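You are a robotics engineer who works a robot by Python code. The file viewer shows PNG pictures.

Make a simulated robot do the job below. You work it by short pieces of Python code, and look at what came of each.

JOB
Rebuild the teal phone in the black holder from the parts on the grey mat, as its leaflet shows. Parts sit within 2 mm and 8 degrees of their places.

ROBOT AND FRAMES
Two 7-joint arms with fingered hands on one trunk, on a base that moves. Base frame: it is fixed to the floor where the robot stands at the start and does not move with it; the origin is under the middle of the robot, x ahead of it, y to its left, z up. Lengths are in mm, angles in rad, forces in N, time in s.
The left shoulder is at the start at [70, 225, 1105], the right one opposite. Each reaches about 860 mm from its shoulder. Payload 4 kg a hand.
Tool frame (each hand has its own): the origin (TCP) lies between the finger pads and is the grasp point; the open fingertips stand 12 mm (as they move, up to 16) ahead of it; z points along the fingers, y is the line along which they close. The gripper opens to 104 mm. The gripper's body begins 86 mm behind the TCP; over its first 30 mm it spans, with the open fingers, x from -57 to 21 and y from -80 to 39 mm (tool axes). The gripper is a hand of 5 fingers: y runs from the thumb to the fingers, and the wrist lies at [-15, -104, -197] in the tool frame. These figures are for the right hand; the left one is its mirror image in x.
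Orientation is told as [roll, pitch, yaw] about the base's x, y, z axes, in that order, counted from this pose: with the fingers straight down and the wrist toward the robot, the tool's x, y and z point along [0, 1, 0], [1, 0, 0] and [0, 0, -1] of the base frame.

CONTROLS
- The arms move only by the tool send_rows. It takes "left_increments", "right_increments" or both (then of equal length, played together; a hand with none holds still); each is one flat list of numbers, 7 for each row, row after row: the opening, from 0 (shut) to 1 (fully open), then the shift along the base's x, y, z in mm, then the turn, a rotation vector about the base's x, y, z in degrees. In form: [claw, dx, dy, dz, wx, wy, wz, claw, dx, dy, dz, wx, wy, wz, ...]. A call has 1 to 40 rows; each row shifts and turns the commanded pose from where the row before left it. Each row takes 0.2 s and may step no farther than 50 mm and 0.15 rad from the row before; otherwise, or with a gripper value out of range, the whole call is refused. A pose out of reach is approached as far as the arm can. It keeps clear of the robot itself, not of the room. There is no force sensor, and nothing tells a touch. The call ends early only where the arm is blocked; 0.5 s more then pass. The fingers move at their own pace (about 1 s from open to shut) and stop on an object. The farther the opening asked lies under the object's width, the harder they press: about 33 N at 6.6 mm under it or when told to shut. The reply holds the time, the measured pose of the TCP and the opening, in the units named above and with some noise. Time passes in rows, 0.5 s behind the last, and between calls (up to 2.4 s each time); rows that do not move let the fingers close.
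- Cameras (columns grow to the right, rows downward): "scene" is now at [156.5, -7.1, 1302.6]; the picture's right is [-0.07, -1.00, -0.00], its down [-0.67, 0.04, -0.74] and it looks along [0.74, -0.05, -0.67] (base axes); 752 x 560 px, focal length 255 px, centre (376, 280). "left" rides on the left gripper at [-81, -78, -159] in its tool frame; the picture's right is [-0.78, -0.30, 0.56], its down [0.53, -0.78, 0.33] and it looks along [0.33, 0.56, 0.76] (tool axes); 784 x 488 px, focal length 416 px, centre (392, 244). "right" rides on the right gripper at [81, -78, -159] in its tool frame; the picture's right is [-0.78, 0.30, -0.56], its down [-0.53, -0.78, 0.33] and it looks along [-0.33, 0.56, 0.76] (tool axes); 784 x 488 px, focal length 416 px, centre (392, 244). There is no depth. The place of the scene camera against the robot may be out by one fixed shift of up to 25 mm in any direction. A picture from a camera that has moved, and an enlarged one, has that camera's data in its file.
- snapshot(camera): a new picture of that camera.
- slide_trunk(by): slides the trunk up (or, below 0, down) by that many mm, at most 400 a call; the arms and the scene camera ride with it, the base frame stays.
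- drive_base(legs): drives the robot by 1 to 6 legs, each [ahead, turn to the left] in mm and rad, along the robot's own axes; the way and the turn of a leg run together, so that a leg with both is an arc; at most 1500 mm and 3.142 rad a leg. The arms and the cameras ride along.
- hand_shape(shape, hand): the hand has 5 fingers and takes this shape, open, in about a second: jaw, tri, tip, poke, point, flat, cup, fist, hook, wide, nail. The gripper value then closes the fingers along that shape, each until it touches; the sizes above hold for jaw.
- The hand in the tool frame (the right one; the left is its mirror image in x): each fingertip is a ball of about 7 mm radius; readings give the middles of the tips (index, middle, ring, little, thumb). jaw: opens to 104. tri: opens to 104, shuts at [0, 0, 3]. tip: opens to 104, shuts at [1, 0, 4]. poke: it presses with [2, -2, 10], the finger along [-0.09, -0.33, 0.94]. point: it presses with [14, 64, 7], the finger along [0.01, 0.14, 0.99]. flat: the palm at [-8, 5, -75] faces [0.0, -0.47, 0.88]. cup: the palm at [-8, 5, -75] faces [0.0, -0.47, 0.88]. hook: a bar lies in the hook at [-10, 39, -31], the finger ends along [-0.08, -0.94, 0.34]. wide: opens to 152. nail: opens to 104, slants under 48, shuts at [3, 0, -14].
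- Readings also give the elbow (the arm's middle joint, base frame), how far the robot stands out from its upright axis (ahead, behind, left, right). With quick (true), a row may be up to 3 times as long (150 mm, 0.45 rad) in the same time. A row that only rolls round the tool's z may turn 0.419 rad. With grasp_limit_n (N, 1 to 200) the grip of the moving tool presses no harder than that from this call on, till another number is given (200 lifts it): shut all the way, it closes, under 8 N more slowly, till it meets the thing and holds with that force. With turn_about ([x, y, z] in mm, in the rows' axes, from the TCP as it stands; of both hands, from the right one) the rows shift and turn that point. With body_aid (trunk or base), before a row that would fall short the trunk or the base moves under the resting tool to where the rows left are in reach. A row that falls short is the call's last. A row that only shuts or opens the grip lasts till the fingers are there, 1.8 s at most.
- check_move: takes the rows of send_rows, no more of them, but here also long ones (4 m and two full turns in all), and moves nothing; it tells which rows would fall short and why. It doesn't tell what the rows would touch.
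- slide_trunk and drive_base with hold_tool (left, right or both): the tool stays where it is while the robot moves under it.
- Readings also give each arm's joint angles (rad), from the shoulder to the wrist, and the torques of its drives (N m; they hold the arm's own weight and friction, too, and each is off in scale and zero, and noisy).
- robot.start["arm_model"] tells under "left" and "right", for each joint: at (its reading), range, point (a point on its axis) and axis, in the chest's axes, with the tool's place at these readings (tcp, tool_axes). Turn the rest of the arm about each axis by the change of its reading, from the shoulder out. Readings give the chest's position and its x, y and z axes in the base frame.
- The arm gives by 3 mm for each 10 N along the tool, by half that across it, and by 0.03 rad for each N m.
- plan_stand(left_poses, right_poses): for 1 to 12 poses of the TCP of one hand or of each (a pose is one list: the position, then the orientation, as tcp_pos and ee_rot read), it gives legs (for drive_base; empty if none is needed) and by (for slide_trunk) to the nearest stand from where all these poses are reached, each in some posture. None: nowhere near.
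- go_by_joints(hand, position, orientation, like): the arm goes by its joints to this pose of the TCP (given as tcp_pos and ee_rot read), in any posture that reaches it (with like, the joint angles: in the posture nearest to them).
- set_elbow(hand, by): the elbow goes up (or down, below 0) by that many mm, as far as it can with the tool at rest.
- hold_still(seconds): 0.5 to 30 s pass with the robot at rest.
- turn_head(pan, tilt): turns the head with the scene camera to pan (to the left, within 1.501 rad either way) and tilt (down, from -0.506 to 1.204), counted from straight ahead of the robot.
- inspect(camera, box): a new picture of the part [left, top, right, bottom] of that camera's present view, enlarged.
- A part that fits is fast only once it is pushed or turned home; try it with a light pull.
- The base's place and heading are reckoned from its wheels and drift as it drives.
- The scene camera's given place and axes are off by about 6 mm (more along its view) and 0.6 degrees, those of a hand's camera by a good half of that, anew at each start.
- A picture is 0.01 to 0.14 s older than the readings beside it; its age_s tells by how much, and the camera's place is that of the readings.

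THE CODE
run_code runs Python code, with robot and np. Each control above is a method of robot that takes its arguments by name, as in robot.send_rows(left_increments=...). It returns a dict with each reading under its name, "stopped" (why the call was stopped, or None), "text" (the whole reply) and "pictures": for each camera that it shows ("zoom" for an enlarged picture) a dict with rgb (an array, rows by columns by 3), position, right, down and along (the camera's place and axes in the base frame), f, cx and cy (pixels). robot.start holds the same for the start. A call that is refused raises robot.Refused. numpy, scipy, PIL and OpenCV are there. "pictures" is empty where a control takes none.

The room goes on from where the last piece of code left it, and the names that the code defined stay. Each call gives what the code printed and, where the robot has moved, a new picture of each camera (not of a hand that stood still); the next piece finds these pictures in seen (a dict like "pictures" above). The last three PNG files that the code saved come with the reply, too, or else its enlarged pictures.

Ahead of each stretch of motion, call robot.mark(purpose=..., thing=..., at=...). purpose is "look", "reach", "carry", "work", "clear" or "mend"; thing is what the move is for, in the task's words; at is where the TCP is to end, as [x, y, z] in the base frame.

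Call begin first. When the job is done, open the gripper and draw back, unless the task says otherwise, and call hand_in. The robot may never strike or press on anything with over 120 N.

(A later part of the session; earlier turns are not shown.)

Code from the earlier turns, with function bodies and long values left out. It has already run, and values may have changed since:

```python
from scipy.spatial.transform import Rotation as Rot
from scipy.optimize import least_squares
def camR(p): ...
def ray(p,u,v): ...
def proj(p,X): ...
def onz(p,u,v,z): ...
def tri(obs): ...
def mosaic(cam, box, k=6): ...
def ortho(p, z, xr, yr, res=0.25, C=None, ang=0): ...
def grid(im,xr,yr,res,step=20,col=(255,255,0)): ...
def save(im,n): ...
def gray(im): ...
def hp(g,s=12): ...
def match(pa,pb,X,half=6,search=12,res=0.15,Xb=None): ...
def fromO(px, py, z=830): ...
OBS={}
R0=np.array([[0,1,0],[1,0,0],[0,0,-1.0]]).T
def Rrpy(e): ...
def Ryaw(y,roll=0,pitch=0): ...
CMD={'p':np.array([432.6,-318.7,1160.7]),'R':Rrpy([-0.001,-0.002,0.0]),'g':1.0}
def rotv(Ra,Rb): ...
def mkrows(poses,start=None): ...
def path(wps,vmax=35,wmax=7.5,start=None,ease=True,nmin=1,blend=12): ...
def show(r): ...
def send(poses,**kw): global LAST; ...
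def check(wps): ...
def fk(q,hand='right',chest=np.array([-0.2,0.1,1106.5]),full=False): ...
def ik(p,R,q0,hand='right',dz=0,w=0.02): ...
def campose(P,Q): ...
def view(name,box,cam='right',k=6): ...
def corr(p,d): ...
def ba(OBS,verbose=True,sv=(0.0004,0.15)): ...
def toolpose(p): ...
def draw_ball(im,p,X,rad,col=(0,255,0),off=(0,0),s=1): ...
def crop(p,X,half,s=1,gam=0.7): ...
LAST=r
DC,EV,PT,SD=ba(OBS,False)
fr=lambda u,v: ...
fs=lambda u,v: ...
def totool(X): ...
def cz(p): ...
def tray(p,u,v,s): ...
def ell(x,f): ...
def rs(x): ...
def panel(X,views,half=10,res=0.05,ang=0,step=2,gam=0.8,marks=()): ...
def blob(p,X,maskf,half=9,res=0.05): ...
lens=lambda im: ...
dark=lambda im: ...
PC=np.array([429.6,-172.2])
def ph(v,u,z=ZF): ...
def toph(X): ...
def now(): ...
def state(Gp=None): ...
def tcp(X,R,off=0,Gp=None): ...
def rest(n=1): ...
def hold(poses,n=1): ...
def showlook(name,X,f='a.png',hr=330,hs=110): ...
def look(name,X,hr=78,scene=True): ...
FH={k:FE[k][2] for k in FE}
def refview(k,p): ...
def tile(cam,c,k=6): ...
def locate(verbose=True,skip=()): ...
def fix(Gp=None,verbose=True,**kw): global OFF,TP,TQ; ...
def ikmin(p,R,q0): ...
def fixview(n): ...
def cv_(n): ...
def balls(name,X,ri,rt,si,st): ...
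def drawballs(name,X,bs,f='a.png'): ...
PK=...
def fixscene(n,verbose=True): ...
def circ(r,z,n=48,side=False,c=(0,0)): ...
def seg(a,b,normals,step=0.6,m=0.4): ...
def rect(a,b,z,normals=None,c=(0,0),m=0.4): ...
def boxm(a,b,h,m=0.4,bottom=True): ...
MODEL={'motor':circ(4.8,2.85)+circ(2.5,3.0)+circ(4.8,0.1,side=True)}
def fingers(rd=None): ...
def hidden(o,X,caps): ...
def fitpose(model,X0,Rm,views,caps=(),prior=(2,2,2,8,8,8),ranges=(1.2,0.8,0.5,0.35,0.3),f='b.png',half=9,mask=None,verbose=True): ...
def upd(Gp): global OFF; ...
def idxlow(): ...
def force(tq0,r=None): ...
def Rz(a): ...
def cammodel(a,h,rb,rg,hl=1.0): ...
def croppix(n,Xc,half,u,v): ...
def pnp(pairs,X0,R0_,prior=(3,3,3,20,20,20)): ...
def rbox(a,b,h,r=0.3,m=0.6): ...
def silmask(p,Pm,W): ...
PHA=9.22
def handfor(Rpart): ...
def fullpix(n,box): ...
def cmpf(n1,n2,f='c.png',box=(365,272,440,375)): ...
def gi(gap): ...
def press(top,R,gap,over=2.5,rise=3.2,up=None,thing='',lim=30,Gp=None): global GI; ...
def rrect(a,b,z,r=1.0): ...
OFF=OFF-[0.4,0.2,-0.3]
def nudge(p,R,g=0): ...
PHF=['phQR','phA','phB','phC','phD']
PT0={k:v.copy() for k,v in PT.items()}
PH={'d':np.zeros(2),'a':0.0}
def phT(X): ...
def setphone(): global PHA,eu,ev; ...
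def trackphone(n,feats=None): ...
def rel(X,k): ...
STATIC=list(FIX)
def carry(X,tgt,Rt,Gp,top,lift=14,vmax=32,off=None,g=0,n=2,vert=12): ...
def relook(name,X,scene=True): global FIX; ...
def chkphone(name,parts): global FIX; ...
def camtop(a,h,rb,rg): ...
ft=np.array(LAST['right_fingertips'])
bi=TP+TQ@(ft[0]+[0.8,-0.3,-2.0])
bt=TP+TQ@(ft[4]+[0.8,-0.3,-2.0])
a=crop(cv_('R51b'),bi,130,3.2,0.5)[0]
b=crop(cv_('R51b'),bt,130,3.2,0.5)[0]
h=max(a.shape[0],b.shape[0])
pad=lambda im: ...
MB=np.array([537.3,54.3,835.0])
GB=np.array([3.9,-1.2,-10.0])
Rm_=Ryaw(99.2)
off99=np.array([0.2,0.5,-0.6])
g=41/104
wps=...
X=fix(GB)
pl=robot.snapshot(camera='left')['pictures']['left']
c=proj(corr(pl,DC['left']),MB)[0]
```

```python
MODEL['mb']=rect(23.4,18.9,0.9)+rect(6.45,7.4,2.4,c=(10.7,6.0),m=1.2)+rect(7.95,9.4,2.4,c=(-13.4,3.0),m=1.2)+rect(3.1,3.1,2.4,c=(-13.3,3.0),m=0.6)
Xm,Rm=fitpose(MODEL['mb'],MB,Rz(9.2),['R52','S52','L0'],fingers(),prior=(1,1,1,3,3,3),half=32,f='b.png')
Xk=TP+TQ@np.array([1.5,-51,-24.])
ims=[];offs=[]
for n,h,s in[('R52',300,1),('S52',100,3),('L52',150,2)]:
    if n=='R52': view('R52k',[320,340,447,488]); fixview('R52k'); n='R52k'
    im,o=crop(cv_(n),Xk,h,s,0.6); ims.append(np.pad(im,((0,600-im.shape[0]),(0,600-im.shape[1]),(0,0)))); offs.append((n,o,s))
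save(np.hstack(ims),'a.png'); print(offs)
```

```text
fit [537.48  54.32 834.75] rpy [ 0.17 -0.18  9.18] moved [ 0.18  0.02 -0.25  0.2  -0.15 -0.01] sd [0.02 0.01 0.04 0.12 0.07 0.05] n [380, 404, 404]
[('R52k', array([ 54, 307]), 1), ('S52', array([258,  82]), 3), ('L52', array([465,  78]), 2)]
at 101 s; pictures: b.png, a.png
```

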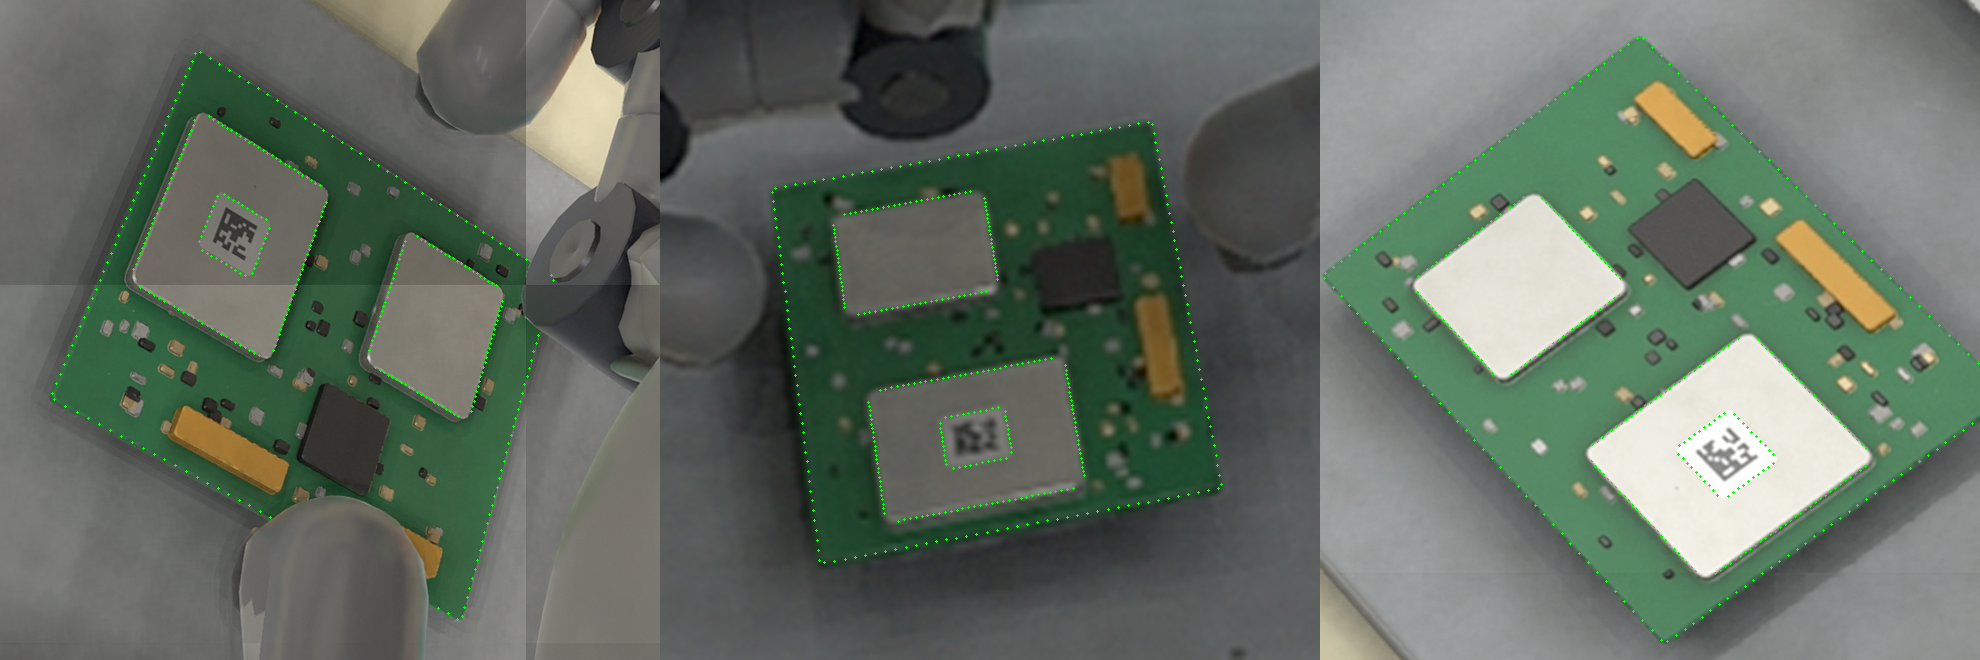

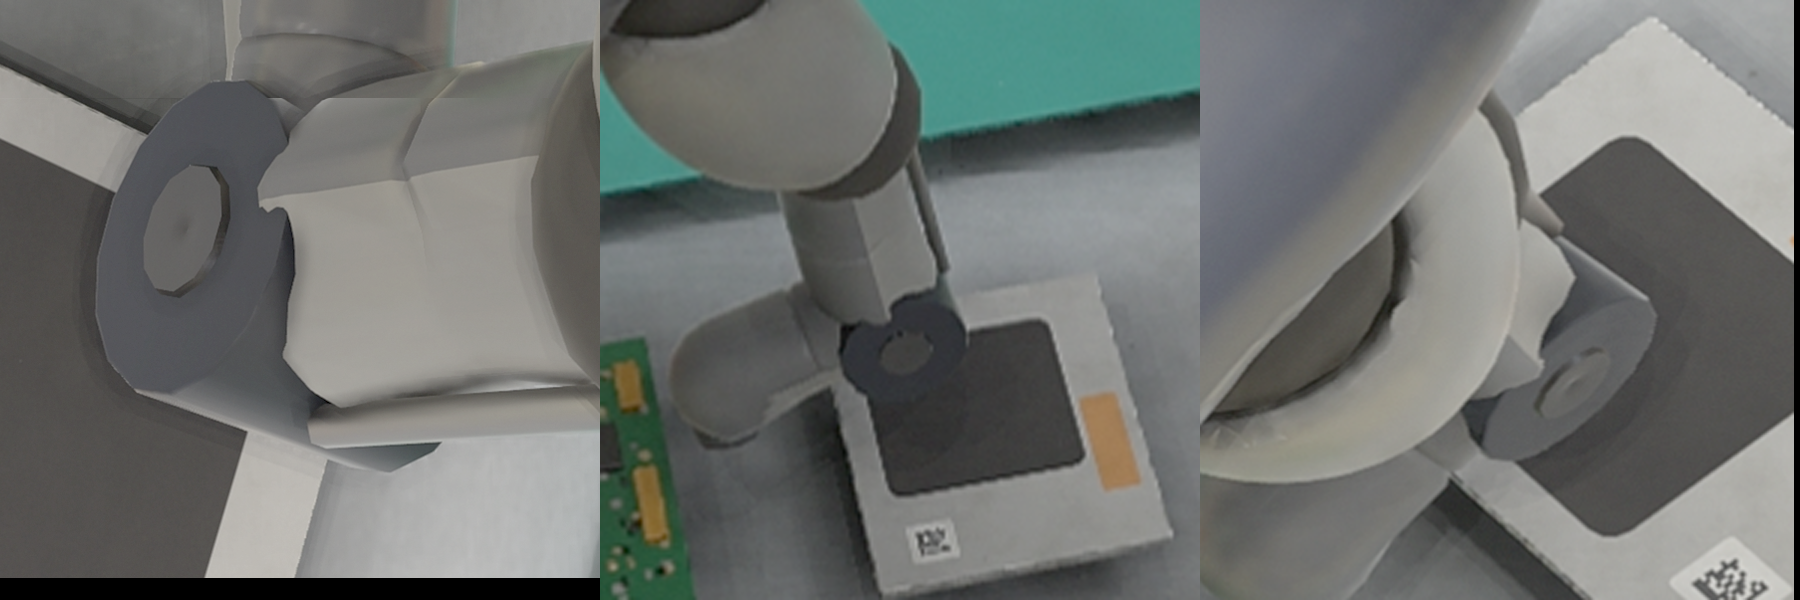

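```python
Xk,e=tri([(cv_('R52k'),54+183,307+229),(cv_('S52'),258+(905-600)/3,82+354/3),(cv_('L52'),465+(1577-1200)/2,78+384/2)]); print(Xk,e,TQ.T@(Xk-TP))
# radius of the knuckle disc
p=cv_('S52'); print('radius',(968-840)/3/2*np.linalg.norm(Xk-p['position'])/p['f'])
for nm,uv in [('thumb nail low',(258+(722-600)/3,82+448/3))]:
    o,d=ray(p,*uv); 
    for xx in (3,4,5,6,7):
        o_=TQ.T@(o-TP); d_=TQ.T@d; print(xx,o_+d_*(xx-o_[0])/d_[0])
```

```text
[538.97   4.05 857.19] [0.15, 0.15, 0.11] [ 10.09 -50.12 -23.87]
radius 8.221458321827818
3 [  3.   -26.05  -3.89]
4 [  4.   -25.99  -5.07]
5 [  5.   -25.93  -6.24]
6 [  6.   -25.87  -7.42]
7 [  7.   -25.81  -8.59]
at 101 s; pictures: none, as the robot has not moved
```

```python
MB=np.array([537.45,54.3,834.85]); X=upd(GB); R=Ryaw(99.4); g=CMD['g']
send(hold(path([(tcp(MB+[0,0,5],R,OFF,GB),R,g),(tcp(MB,R,OFF,GB),R,g)],vmax=4,blend=2),1))
X=fix(GB); print(X-MB)
look('53',MB); fixview('R53'); fixscene('S53'); showlook('53',MB,hr=380,hs=125)
```

```text
t 101.9 tcp [541.5, 54.6, 825.0] err [ 0.75 -1.97 -1.08] rpy [ 0.11 -0.06 99.29] gap 41.0 tips [  2.3  27.7 -13.9] [  1.8 -27.8 -15.6] stop None
   q [1.464, 0.269, -1.656, 1.262, 2.012, -0.984, -0.92] tq [18.9, -0.23, 6.78, 1.56, 0.33, 0.34, -0.11] elbow [390.8, -293.1, 1068.0] chest [0.0, 1.4, 1103.7]
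locate n 5 rot mrad [-0.74 -0.41  0.63] shift [-0.13  1.12 -0.01] sd [0.04 0.09 0.18] rms 0.02 []
grip point [537.86  54.54 834.8 ] off [ 0.76 -0.2  -1.27] rpy [ 0.09 -0.07 99.46]
[ 0.41  0.24 -0.05]
scene fix n 6 px before [ 0.2  -0.11] rms after 0.12691832117181615
at 102 s; pictures: scene, right, a.png
```

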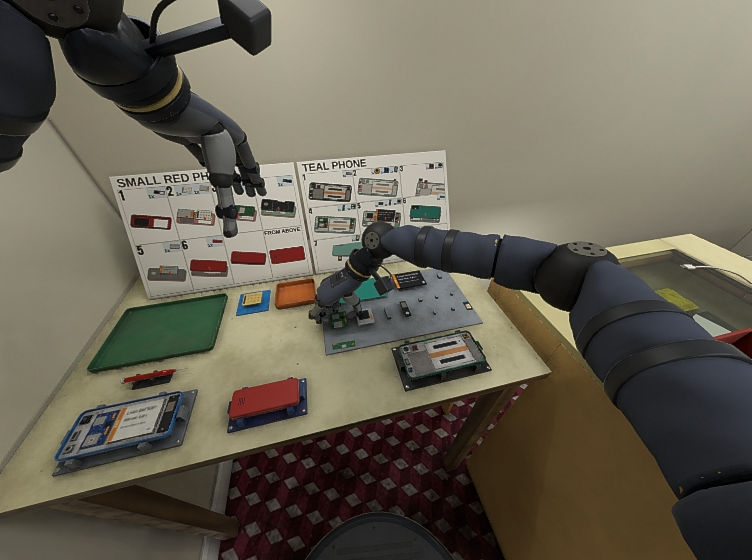

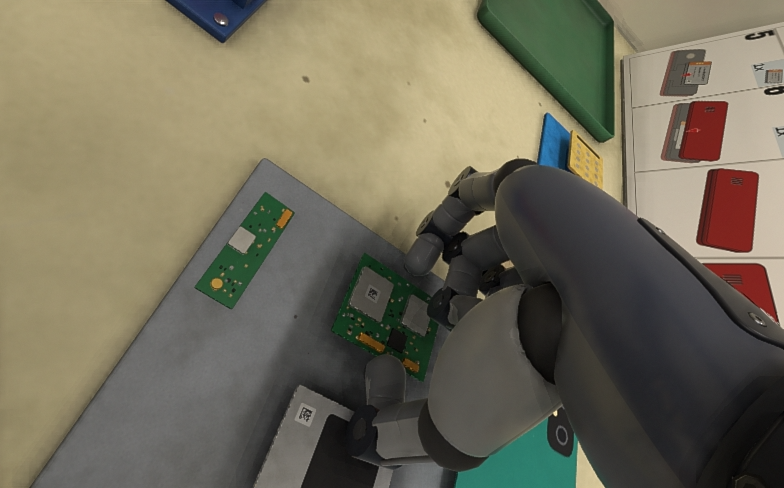

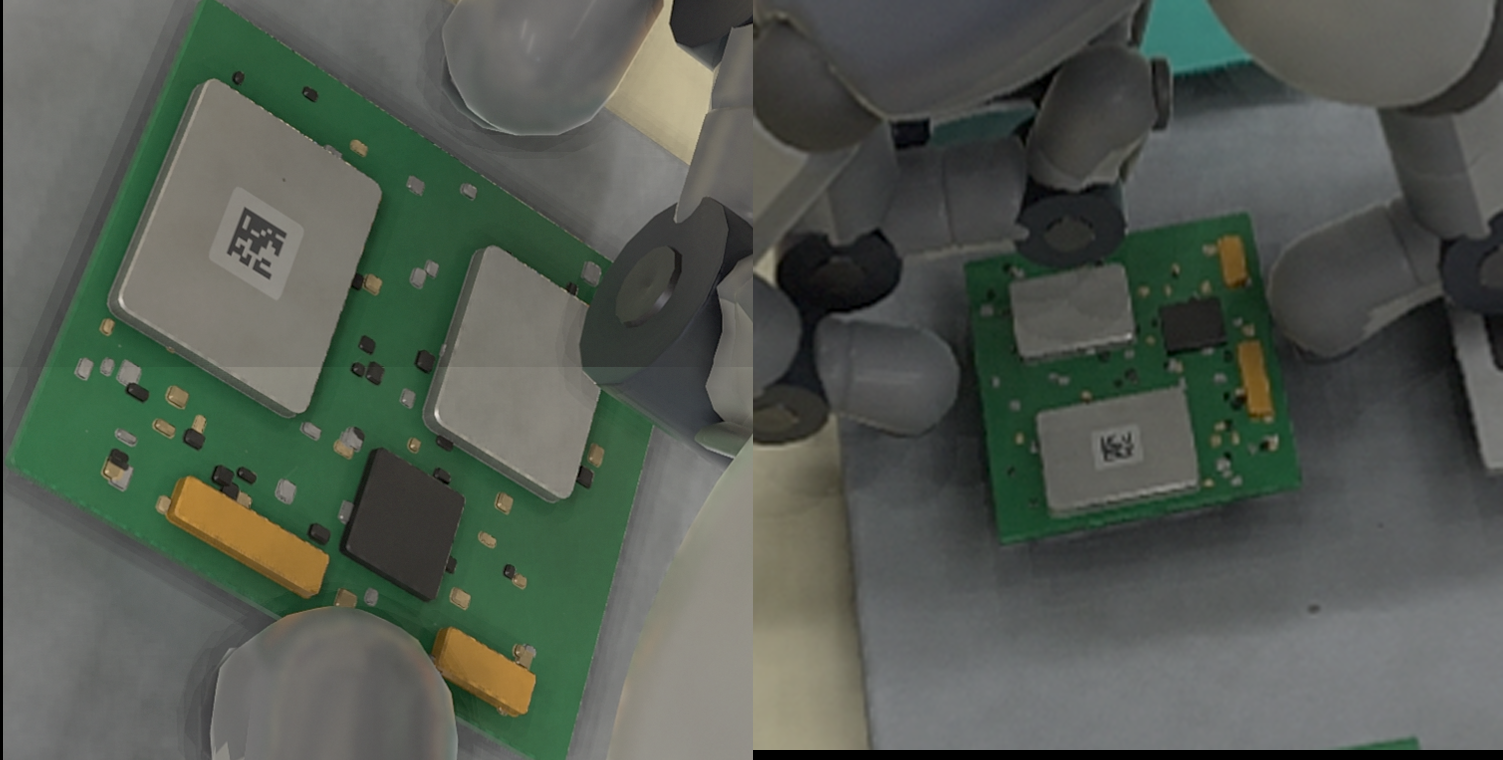

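```python
STATIC=[k for k in STATIC if k!='mbQR']; FIX=STATIC+PHF
send([(CMD['p'],CMD['R'],0)]*2,grasp_limit_n=5)
X=fix(GB); view('R54',[310,225,470,400]); fixview('R54'); view('S54',[300,280,422,370],'scene'); fixscene('S54')
Xm,Rm=fitpose(MODEL['mb'],MB,Rz(9.2),['R54','S54'],fingers(),prior=(2,2,2,5,5,5),half=32,f='b.png'); print('in tool',TQ.T@(Xm-TP))
```

```text
t 103.2 tcp [541.1, 54.2, 827.3] err [ 0.35 -2.37  1.22] rpy [ 0.11 -0.06 99.29] gap 33.0 tips [  1.5  22.3 -14.4] [  1.6 -25.5 -14.8] stop None
   q [1.466, 0.269, -1.656, 1.264, 2.012, -0.984, -0.918] tq [18.85, -0.78, 6.07, 1.38, 0.3, 0.19, -0.13] elbow [392.3, -294.6, 1068.6] chest [-0.2, 1.3, 1103.7]
locate n 4 rot mrad [-0.75 -0.43  1.03] shift [ 0.5   1.25 -0.33] sd [0.05 0.1  0.22] rms 0.02 []
grip point [537.85  54.29 835.59] off [ 0.75 -0.46 -0.48] rpy [ 0.09 -0.01 99.4 ]
scene fix n 6 px before [ 0.19 -0.27] rms after 0.13379384884935241
fit [537.54  54.31 834.68] rpy [ 1.18 -0.3   9.93] moved [ 0.09  0.01 -0.17  1.22 -0.1   0.73] sd [0.03 0.03 0.05 0.14 0.08 0.07] n [371, 375]
in tool [ 4.2  -1.13 -9.09]
at 103 s; pictures: scene, right, b.png
```

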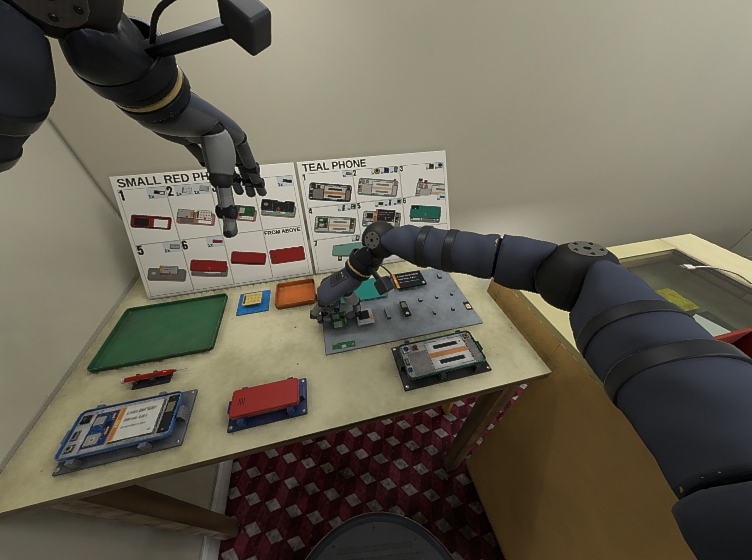

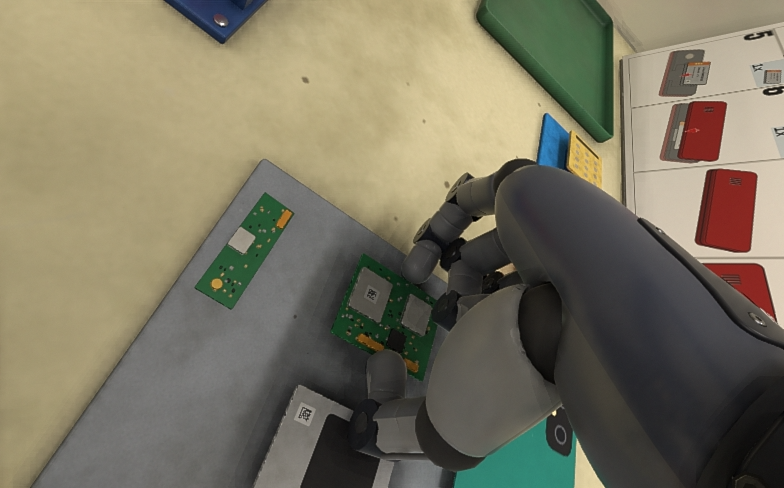

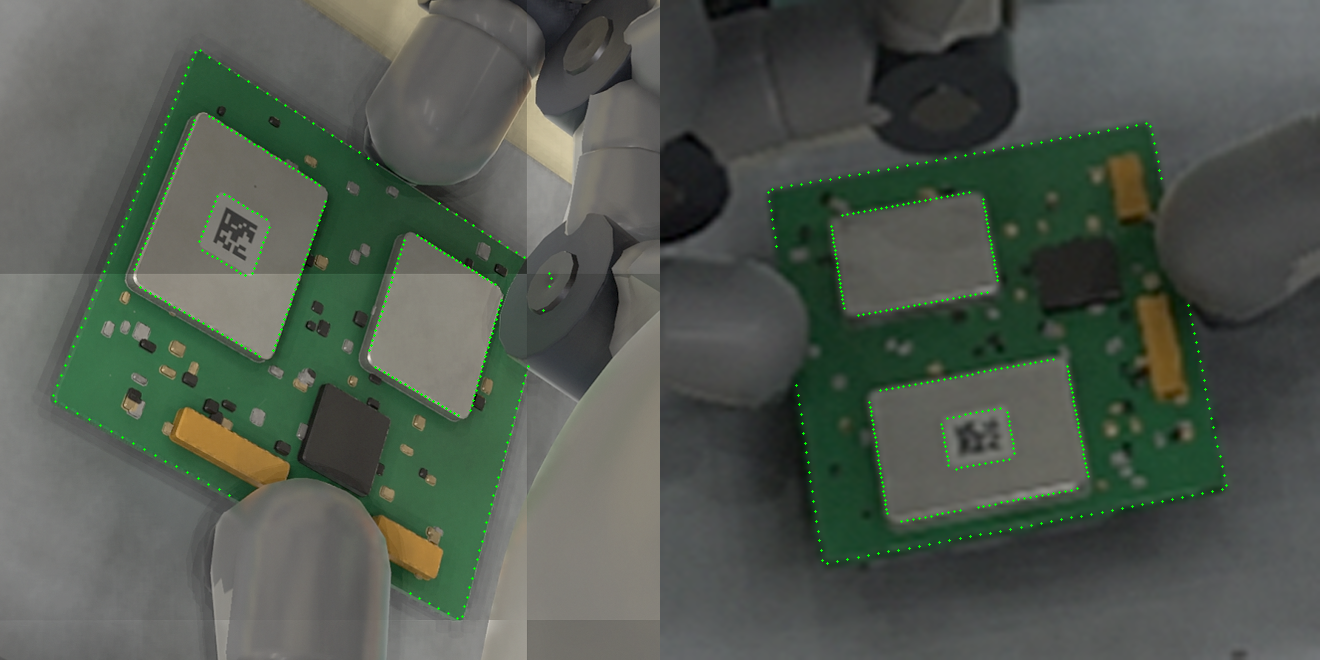

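```python
GP=TQ.T@(Xm-TP); X=upd(GP); R=CMD['R']
robot.mark(purpose="carry", thing="main board", at=[float(x) for x in tcp(PK['mb']+[0,0,5],Ryaw(99.2),off99,GP)])
send(path([(CMD['p']+[0,0,12],R,0)],vmax=6))
X=fix(GP); view('R55',[310,225,470,400]); fixview('R55'); view('S55',[300,275,422,365],'scene'); fixscene('S55')
Xm,Rm=fitpose(MODEL['mb'],X,Rz(9.9),['R55','S55'],fingers(),prior=(2,2,2,5,5,5),half=32,f='b.png'); print('in tool',TQ.T@(Xm-TP))
```

```text
t 104.2 tcp [541.6, 55.9, 837.2] err [ 0.85 -0.67 -0.88] rpy [ 0.11 -0.06 99.29] gap 32.9 tips [  1.5  22.3 -14.4] [  1.6 -25.5 -14.8] stop None
   q [1.482, 0.274, -1.646, 1.274, 2.014, -1.0, -0.904] tq [19.55, -0.37, 6.67, 1.32, 0.27, 0.33, -0.08] elbow [390.2, -298.2, 1073.2] chest [0.0, 1.3, 1103.7]
locate n 5 rot mrad [0.32 0.36 0.03] shift [-0.02  1.21  0.07] sd [0.04 0.06 0.12] rms 0.02 []
grip point [537.32  54.71 845.86] off [ 0.52 -0.05 -1.3 ] rpy [ 0.1  -0.03 99.46]
scene fix n 7 px before [ 0.12 -0.02] rms after 0.11394315886509825
fit [537.24  54.74 845.51] rpy [ 1.19 -3.43  9.49] moved [-0.07  0.03 -0.35  1.75 -3.18 -0.37] sd [0.03 0.03 0.05 0.13 0.09 0.07] n [374, 373]
in tool [ 4.26 -1.09 -8.74]
at 104 s; pictures: scene, right, b.png
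```

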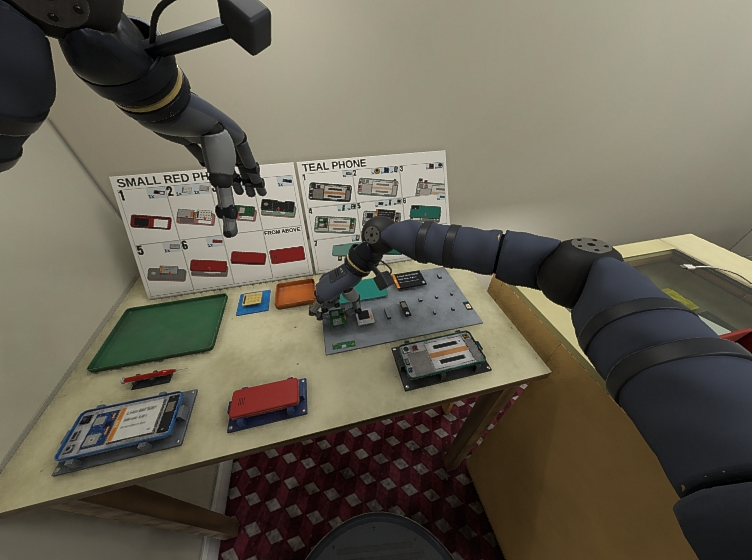

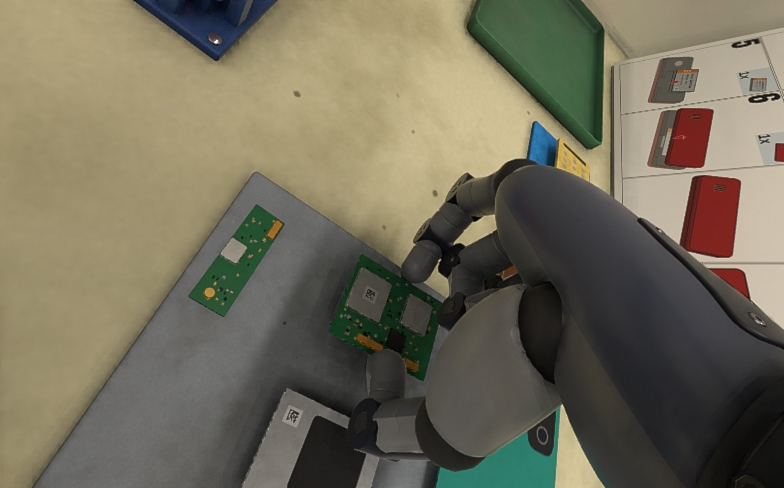

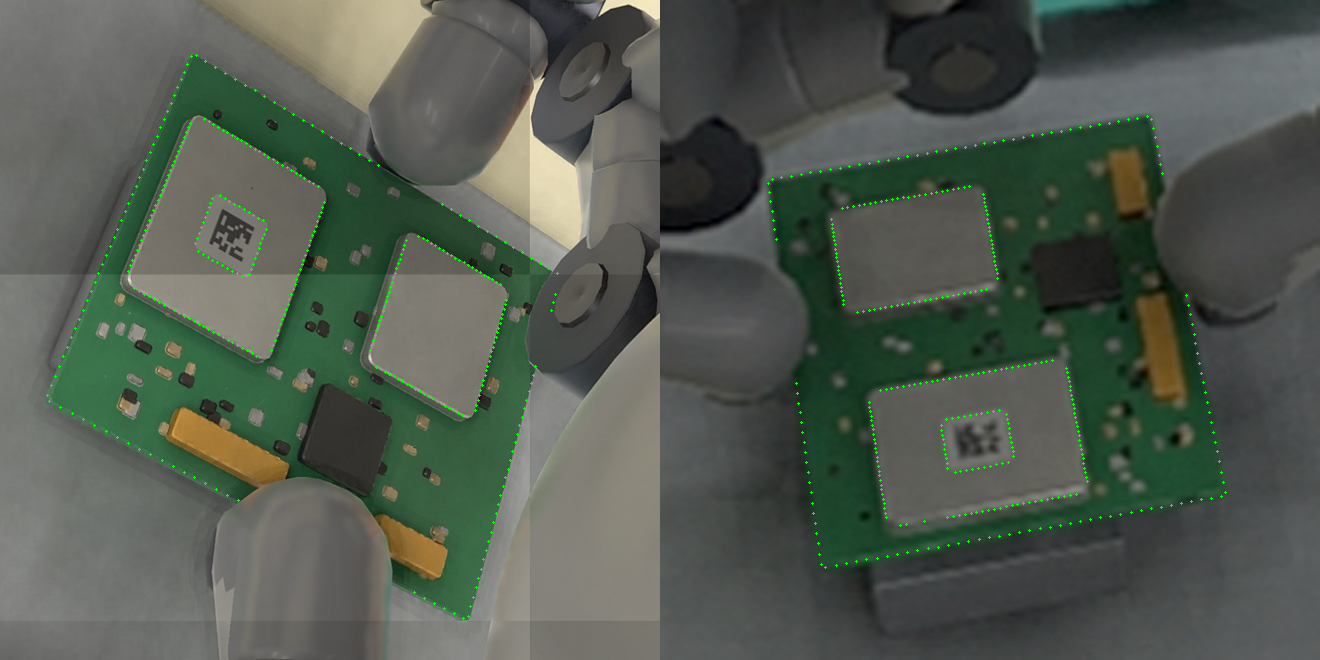

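```python
GP=TQ.T@(Xm-TP); RP=TQ.T@Rm; X=upd(GP); Rt=handfor(Rz(PHA)); print(np.degrees(Rot.from_matrix(Rt@R0.T).as_euler('xyz')))
tgt=PK['mb']+[0,0,12]
carry(X,tgt,Rt,GP,top=868,lift=6,vmax=26,off=np.array([0.0,0.3,-1.0]),vert=4)
def partlook(name,model,GP_,RP_,half=32,rbox=(310,225,470,400),prior=(2,2,2,5,5,5),key=None,track=True):
    global FIX,GP,RP
    FIX=STATIC; view('S'+name,[345,280,510,400],'scene'); fixscene('S'+name)
    if track: trackphone('S'+name)
    FIX=STATIC+PHF; X=fix(GP_); view('R'+name,list(rbox)); fixview('R'+name)
    Xm,Rm=fitpose(model,X,TQ@RP_,['R'+name,'S'+name],fingers(),prior=prior,half=half,f='b.png')
    GP=TQ.T@(Xm-TP); RP=TQ.T@Rm; print('in tool',GP)
    if key: print('rel',rel(Xm,key),'rpy',Rot.from_matrix(Rz(PHA).T@Rm).as_euler('xyz',degrees=True))
    return Xm,Rm
Xm,Rm=partlook('56',MODEL['mb'],GP,RP,key='mb')
```

```text
[ 3.43  1.19 99.6 ]
t 107.7 tcp [412.3, -111.4, 849.4] err [ 0.02 -1.09  0.06] rpy [ 3.38  1.26 99.52] gap 31.2 tips [  1.6  22.9 -13.1] [  1.6 -25.5 -14.8] stop None
   q [1.527, 0.885, -1.698, 1.962, 1.969, -0.997, -0.808] tq [14.67, 0.12, 6.42, 1.31, 0.35, 0.25, -0.11] elbow [295.6, -469.8, 1092.6] chest [-0.6, 0.0, 1102.6]
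scene fix n 6 px before [-0.03 -0.07] rms after 0.14616721122672338
phone shift [-0.06  0.26] turn 0.48 n 4 rms 0.026
locate: too few [('phC', array([-0.14,  0.36]), 0.9953706860542297)]
grip point [537.27  53.53 845.44] off [128.51 165.35 -12.9 ] rpy [ 0.08 -0.01 99.46]
fit [537.27  53.53 845.44] rpy [ 1.16 -3.45  9.49] moved [0. 0. 0. 0. 0. 0.] sd [2. 2. 2. 5. 5. 5.] n [0, 0]
Traceback (most recent call last):
  File "code100", line 14, in <module>
    Xm,Rm=partlook('56',MODEL['mb'],GP,RP,key='mb')
          ~~~~~~~~^^^^^^^^^^^^^^^^^^^^^^^^^^^^^^^^^
  File "code100", line 10, in partlook
    Xm,Rm=fitpose(model,X,TQ@RP_,['R'+name,'S'+name],fingers(),prior=prior,half=half,f='b.png')
          ~~~~~~~^^^^^^^^^^^^^^^^^^^^^^^^^^^^^^^^^^^^^^^^^^^^^^^^^^^^^^^^^^^^^^^^^^^^^^^^^^^^^^
  File "code36", line 71, in fitpose
    h=int(half/mpp); sc=330/h; im,off=crop(p,X+R@[0,0,1.5],h,sc)
                                      ~~~~^^^^^^^^^^^^^^^^^^^^^^
  File "code20", line 22, in crop
    if s!=1: im=cv2.resize(im,None,fx=s,fy=s,interpolation=cv2.INTER_CUBIC)
                ~~~~~~~~~~^^^^^^^^^^^^^^^^^^^^^^^^^^^^^^^^^^^^^^^^^^^^^^^^^
cv2.error: OpenCV(4.12.0) /io/opencv/modules/imgproc/src/resize.cpp:4208: error: (-215:Assertion failed) !ssize.empty() in function 'resize'
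at 108 s; pictures: scene, right, 1207_zoom.png, 1208_zoom.png, 1209_zoom.png
```

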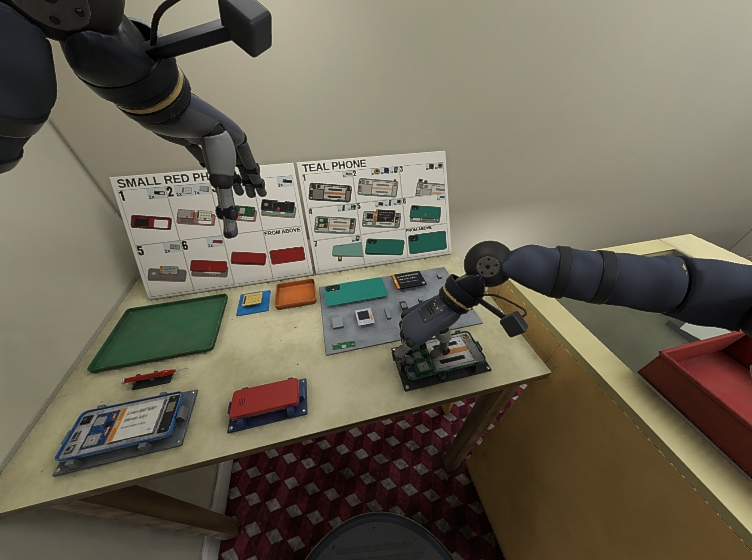

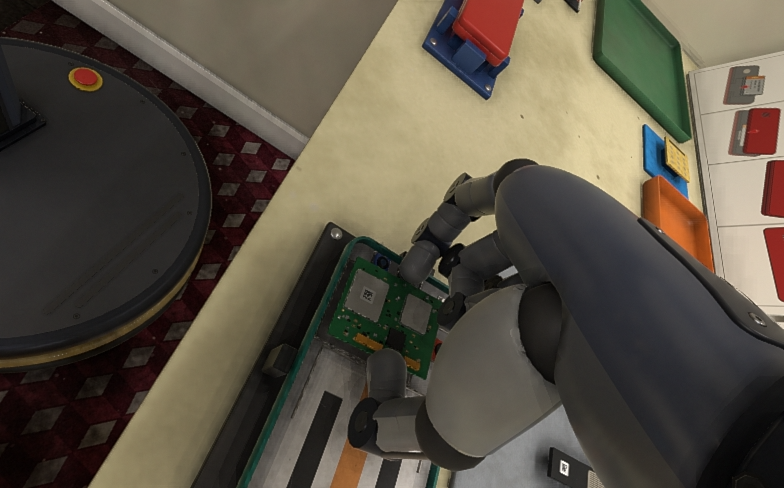

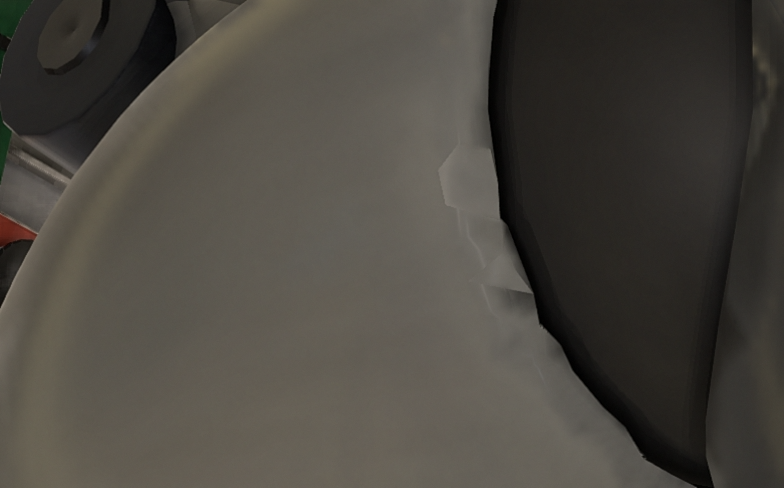

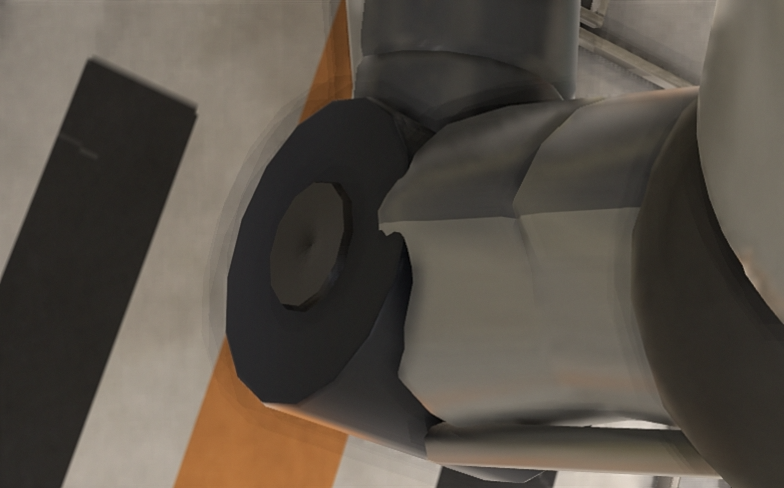

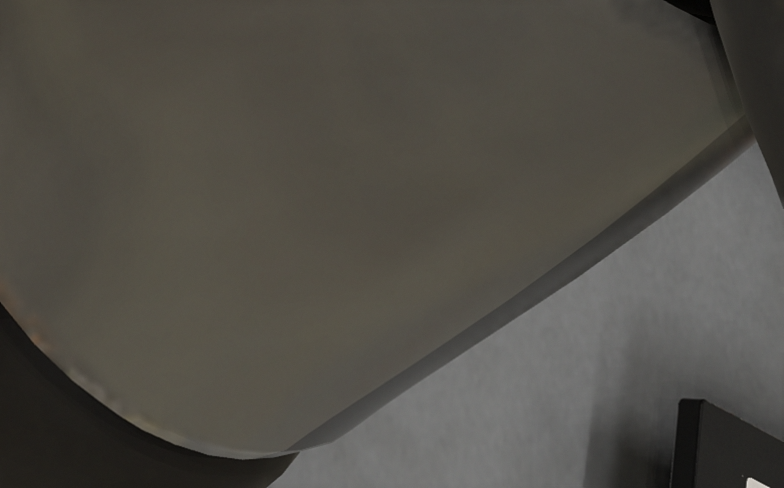

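```python
xr=(330,640); yr=(-130,260)
ims=[grid(ortho(cv_(n),821.9,xr,yr,0.4),xr,yr,0.4,20) for n in['S0','L0']]
save(np.hstack(ims),'a.png')
view('R56t',[470,60,640,180]); EV.pop('R56t',None); save(cv_('R56t')['rgb'],'b.png')
print({k:list(OBS[k].keys()) for k in STATIC+PHF})
```

```text
{'spot1': ['S0', 'R0', 'L0', 'R1'], 'spot2': ['S0', 'R0', 'L0'], 'spot3': ['S0', 'R0', 'L0', 'R1'], 'spot4': ['S0', 'R0', 'L0', 'R1'], 'spot5': ['S0', 'L0', 'R1'], 'spot6': ['S0', 'R1'], 'spot7': ['S0', 'L0', 'R1', 'R2'], 'spot8': ['S0', 'R0', 'R2'], 'spot9': ['S0', 'R0', 'R1', 'R2'], 'sim': ['S0', 'R0', 'R1', 'R2'], 'subU': ['S0', 'L0', 'R1', 'R2'], 'subL': ['S0', 'L0', 'R1', 'R2'], 'subR': ['S0', 'L0', 'R1'], 'shQR': ['S0', 'L0', 'R1', 'R2'], 'shO': ['S0', 'L0', 'R1', 'R2'], 'spQR': ['S0', 'R0', 'L0', 'R1', 'R2'], 'batQR': ['S0', 'R0', 'L0', 'R1'], 'batC': ['S0', 'R0', 'L0', 'R1'], 'batT': ['S0', 'R0', 'L0'], 'covL': ['S0', 'L0', 'R1'], 'covR': ['S0', 'L0', 'R1'], 'phQR': ['S0', 'R0', 'R1', 'R2'], 'phA': ['S0', 'R0', 'R1', 'R2'], 'phB': ['S0', 'R0', 'R1', 'R2'], 'phC': ['S0', 'R0', 'R1', 'R2'], 'phD': ['S0', 'R0', 'R1', 'R2']}
at 108 s; pictures: a.png, b.png
```

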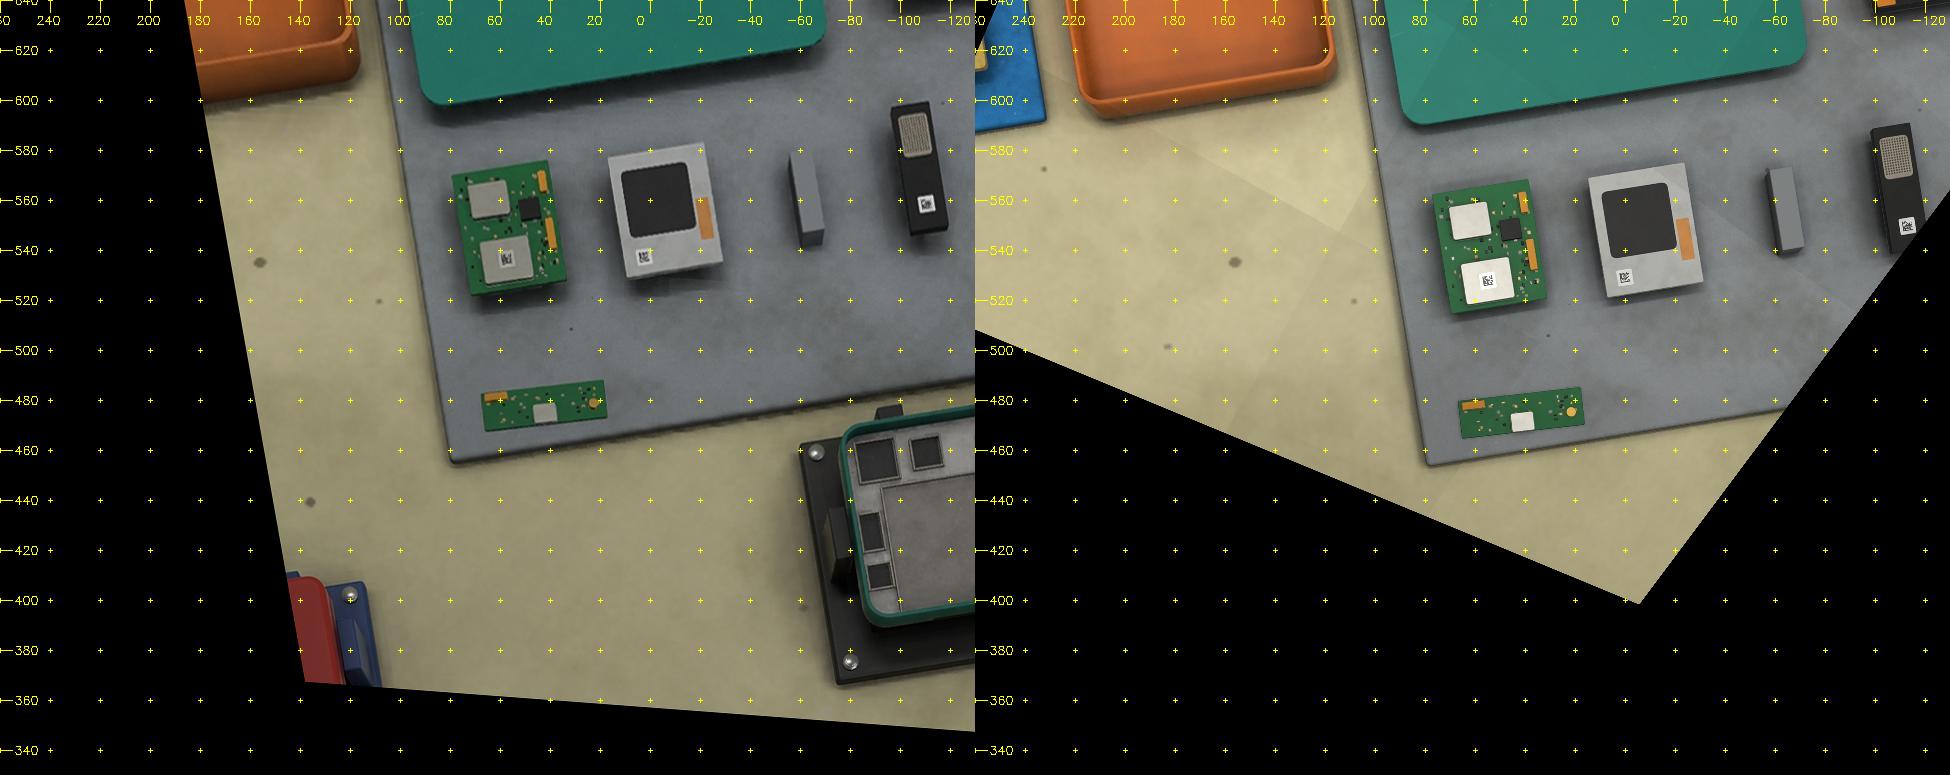

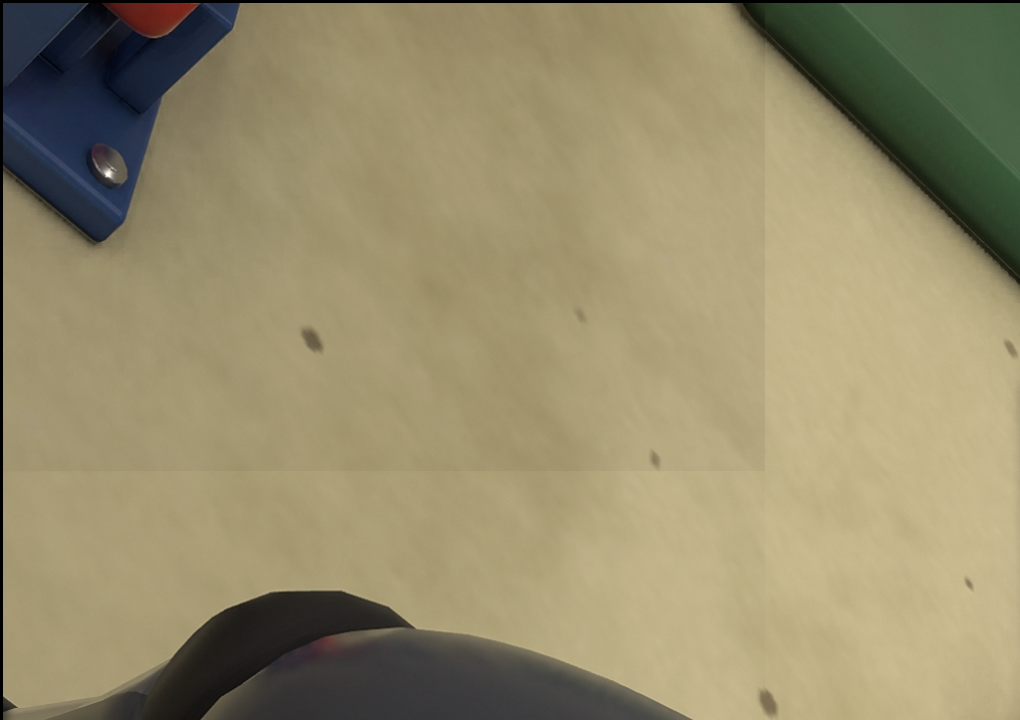

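```python
def phInv(X):
    R=Rz(PH['a']); c=np.r_[PC,0]; return c+R.T@(np.array(X,float)-c-np.r_[PH['d'],0])
def addmark(k,X,half,views,phone=False,base=None):
    """X as it lies in views[0]; the other views are matched to it"""
    X=np.array(X,float); p=cv_(views[0]); OBS[k]={views[0]:proj(p,X)[0]}; FH[k]=half; PT[k]=X
    for n in views[1:]:
        m=match(p,cv_(n),X,half,3,0.1)
        if m and m[2]>0.8: OBS[k][n]=m[1]; print(k,n,round(m[2],3),onz(cv_(n),*m[1],X[2])-X)
        else: print(k,n,'no match',m and m[2])
    if 'S0' not in OBS[k]: OBS[k]['S0']=proj(cv_('S0'),X)[0]; NOS0.add(k)
    if phone: PT0[k]=phInv(X); PHF.append(k) if k not in PHF else 0
    elif k not in STATIC: STATIC.append(k)
NOS0=set()
def refview(k,p):
    d=PT[k]-p['position']; d/=np.linalg.norm(d); best=None
    for n in OBS[k]:
        if n=='S0' and k in NOS0: continue
        q=cv_(n); e=PT[k]-q['position']; L=np.linalg.norm(e); sc=np.degrees(np.arccos(np.clip(d@e/L,-1,1)))+L/q['f']*100
        if best is None or sc<best[0]: best=(sc,n)
    return best[1]
def fixv(n,keys=None,verbose=True,pr=(2.0,1.0)):
    """pose of a stored view from the landmarks in it"""
    p=cv_(n); EV.pop(n,None); p0=cv_(n); Xs=[];U=[];ks=[]
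    for k in keys or FIX:
        c=proj(p,PT[k])[0]
        if (PT[k]-p['position'])@p['along']<50 or not(25<c[0]<p['rgb'].shape[1]-25 and 25<c[1]<p['rgb'].shape[0]-25): continue
        nn=refview(k,p)
        if nn==n: continue
        q=cv_(nn); m=match(q,p,onz(q,*OBS[k][nn],PT[k][2]),FH[k],3,0.12,Xb=PT[k])
        if m and m[2]>0.88: Xs.append(PT[k]);U.append(m[1]);ks.append(k)
    if not Xs: print(n,'no marks'); return
    Xs=np.array(Xs);U=np.array(U); sc=np.array([1e-3]*3+[1]*3)
    s=least_squares(lambda x:np.r_[((proj(corr(p0,x*sc),Xs)-U)/(0.3 if n[0]=='S' else 0.8)).ravel(),x[:3]/pr[0],x[3:]/pr[1]],np.zeros(6),loss='soft_l1')
    EV[n]=s.x*sc
    if verbose: print(n,'marks',ks,'x',s.x,'rms',np.sqrt((s.fun[:-6]**2).mean()).round(2))
def fixscene(n,verbose=True): fixv(n,None,verbose,pr=(1.0,0.7))
addmark('spotA',[439.4,135.9,821.9],5,['S0']); addmark('spotB',[535.3,156.1,821.9],5,['L0','S0'])
addmark('spotC',[501.6,183.0,821.9],4,['L0']); addmark('spotD',[572.6,232.5,821.9],4,['L0'])
addmark('spotE',[397.1,-61.6,821.9],3.5,['S0','R1','R2','R51'])
FIX=STATIC+PHF; fixv('R51')
# holder: screw and plate corner
a=cv_('R51'); s=cv_('S51')
print(onz(a,755,163,829),onz(s,*proj(cv_('S0'),onz(cv_('S0'),*proj(cv_('S0'),[375.4,-80,821.9])[0],829))[0],829))
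save(np.hstack([panel(np.array([374,-78,828.]),[n],half=12,res=0.05,ang=9.2) for n in['S0','R51','R1','R2']]),'a.png')
```

```text
spotB S0 0.996 [-0.11  0.04  0.  ]
spotE R1 no match 0.7560526728630066
spotE R2 no match None
spotE R51 no match 0.7221265435218811
R51 marks ['phA', 'phC'] x [ 0.17  0.31  0.69  0.17 -0.75  0.5 ] rms 0.18
[371.99 -79.32 829.  ] [ 183.35 -121.71  829.  ]
at 108 s; pictures: a.png
```

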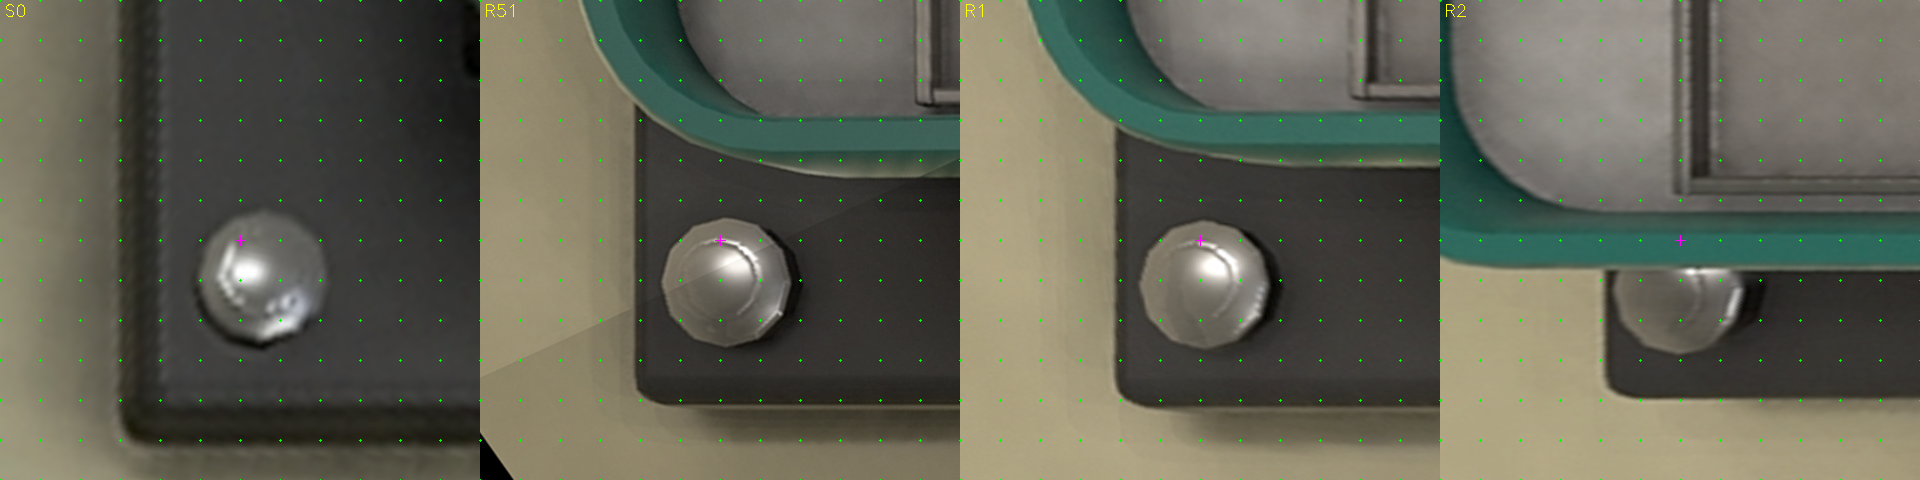

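```python
def ptri(C,half,res,ang,obs):
    hx,hy=(half,half) if np.isscalar(half) else half; o=[]
    for n,(px,py) in obs.items():
        X=np.array(C,float)+Rz(ang)@[hx-(py+0.5)*res,hy-(px+0.5)*res,0]; p=cv_(n); o.append((p,*proj(p,X)[0]))
    return tri(o)
Xs_,e=ptri([374,-78,828.],12,0.05,9.2,{'S0':(263,276),'R51':(246,282),'R1':(244,284),'R2':(238,289)}); print(Xs_,e)
addmark('scrNL',Xs_,4.5,['R1','R51']); STATIC.remove('spotE'); FIX=STATIC+PHF
GP=np.array([4.26,-1.09,-8.74]); RP=Ryaw(99.46).T@Rot.from_euler('xyz',[1.19,-3.43,9.49],degrees=True).as_matrix()
Xm,Rm=partlook('56',MODEL['mb'],GP,RP,key='mb')
```

```text
[371.89 -79.28 829.04] [0.02, 0.07, 0.05, 0.06]
scrNL R51 0.979 [0.16 0.08 0.  ]
S56 marks ['spot4', 'spot8', 'spot9', 'subR', 'shQR', 'shO'] x [ 0.38 -0.13  0.3   0.1   0.19 -0.19] rms 0.49
phone shift [-0.06  0.26] turn 0.48 n 4 rms 0.025
locate n 6 rot mrad [-0.73  0.99  1.02] shift [-0.19  1.01 -0.18] sd [0.09 0.1  0.26] rms 0.02 []
grip point [ 409.08 -112.04  857.14] off [ 0.32 -0.22 -1.2 ] rpy [ 3.41  1.25 99.56]
fit [ 408.89 -111.92  856.49] rpy [-2.42 -3.98 10.3 ] moved [-0.19  0.12 -0.65 -1.64 -4.32  0.63] sd [0.02 0.02 0.04 0.13 0.1  0.06] n [372, 363]
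in tool [ 4.39 -0.92 -8.08]
rel [ 0.08 -0.4  11.15] rpy [-2.42 -3.98  0.59]
at 108 s; pictures: b.png
```

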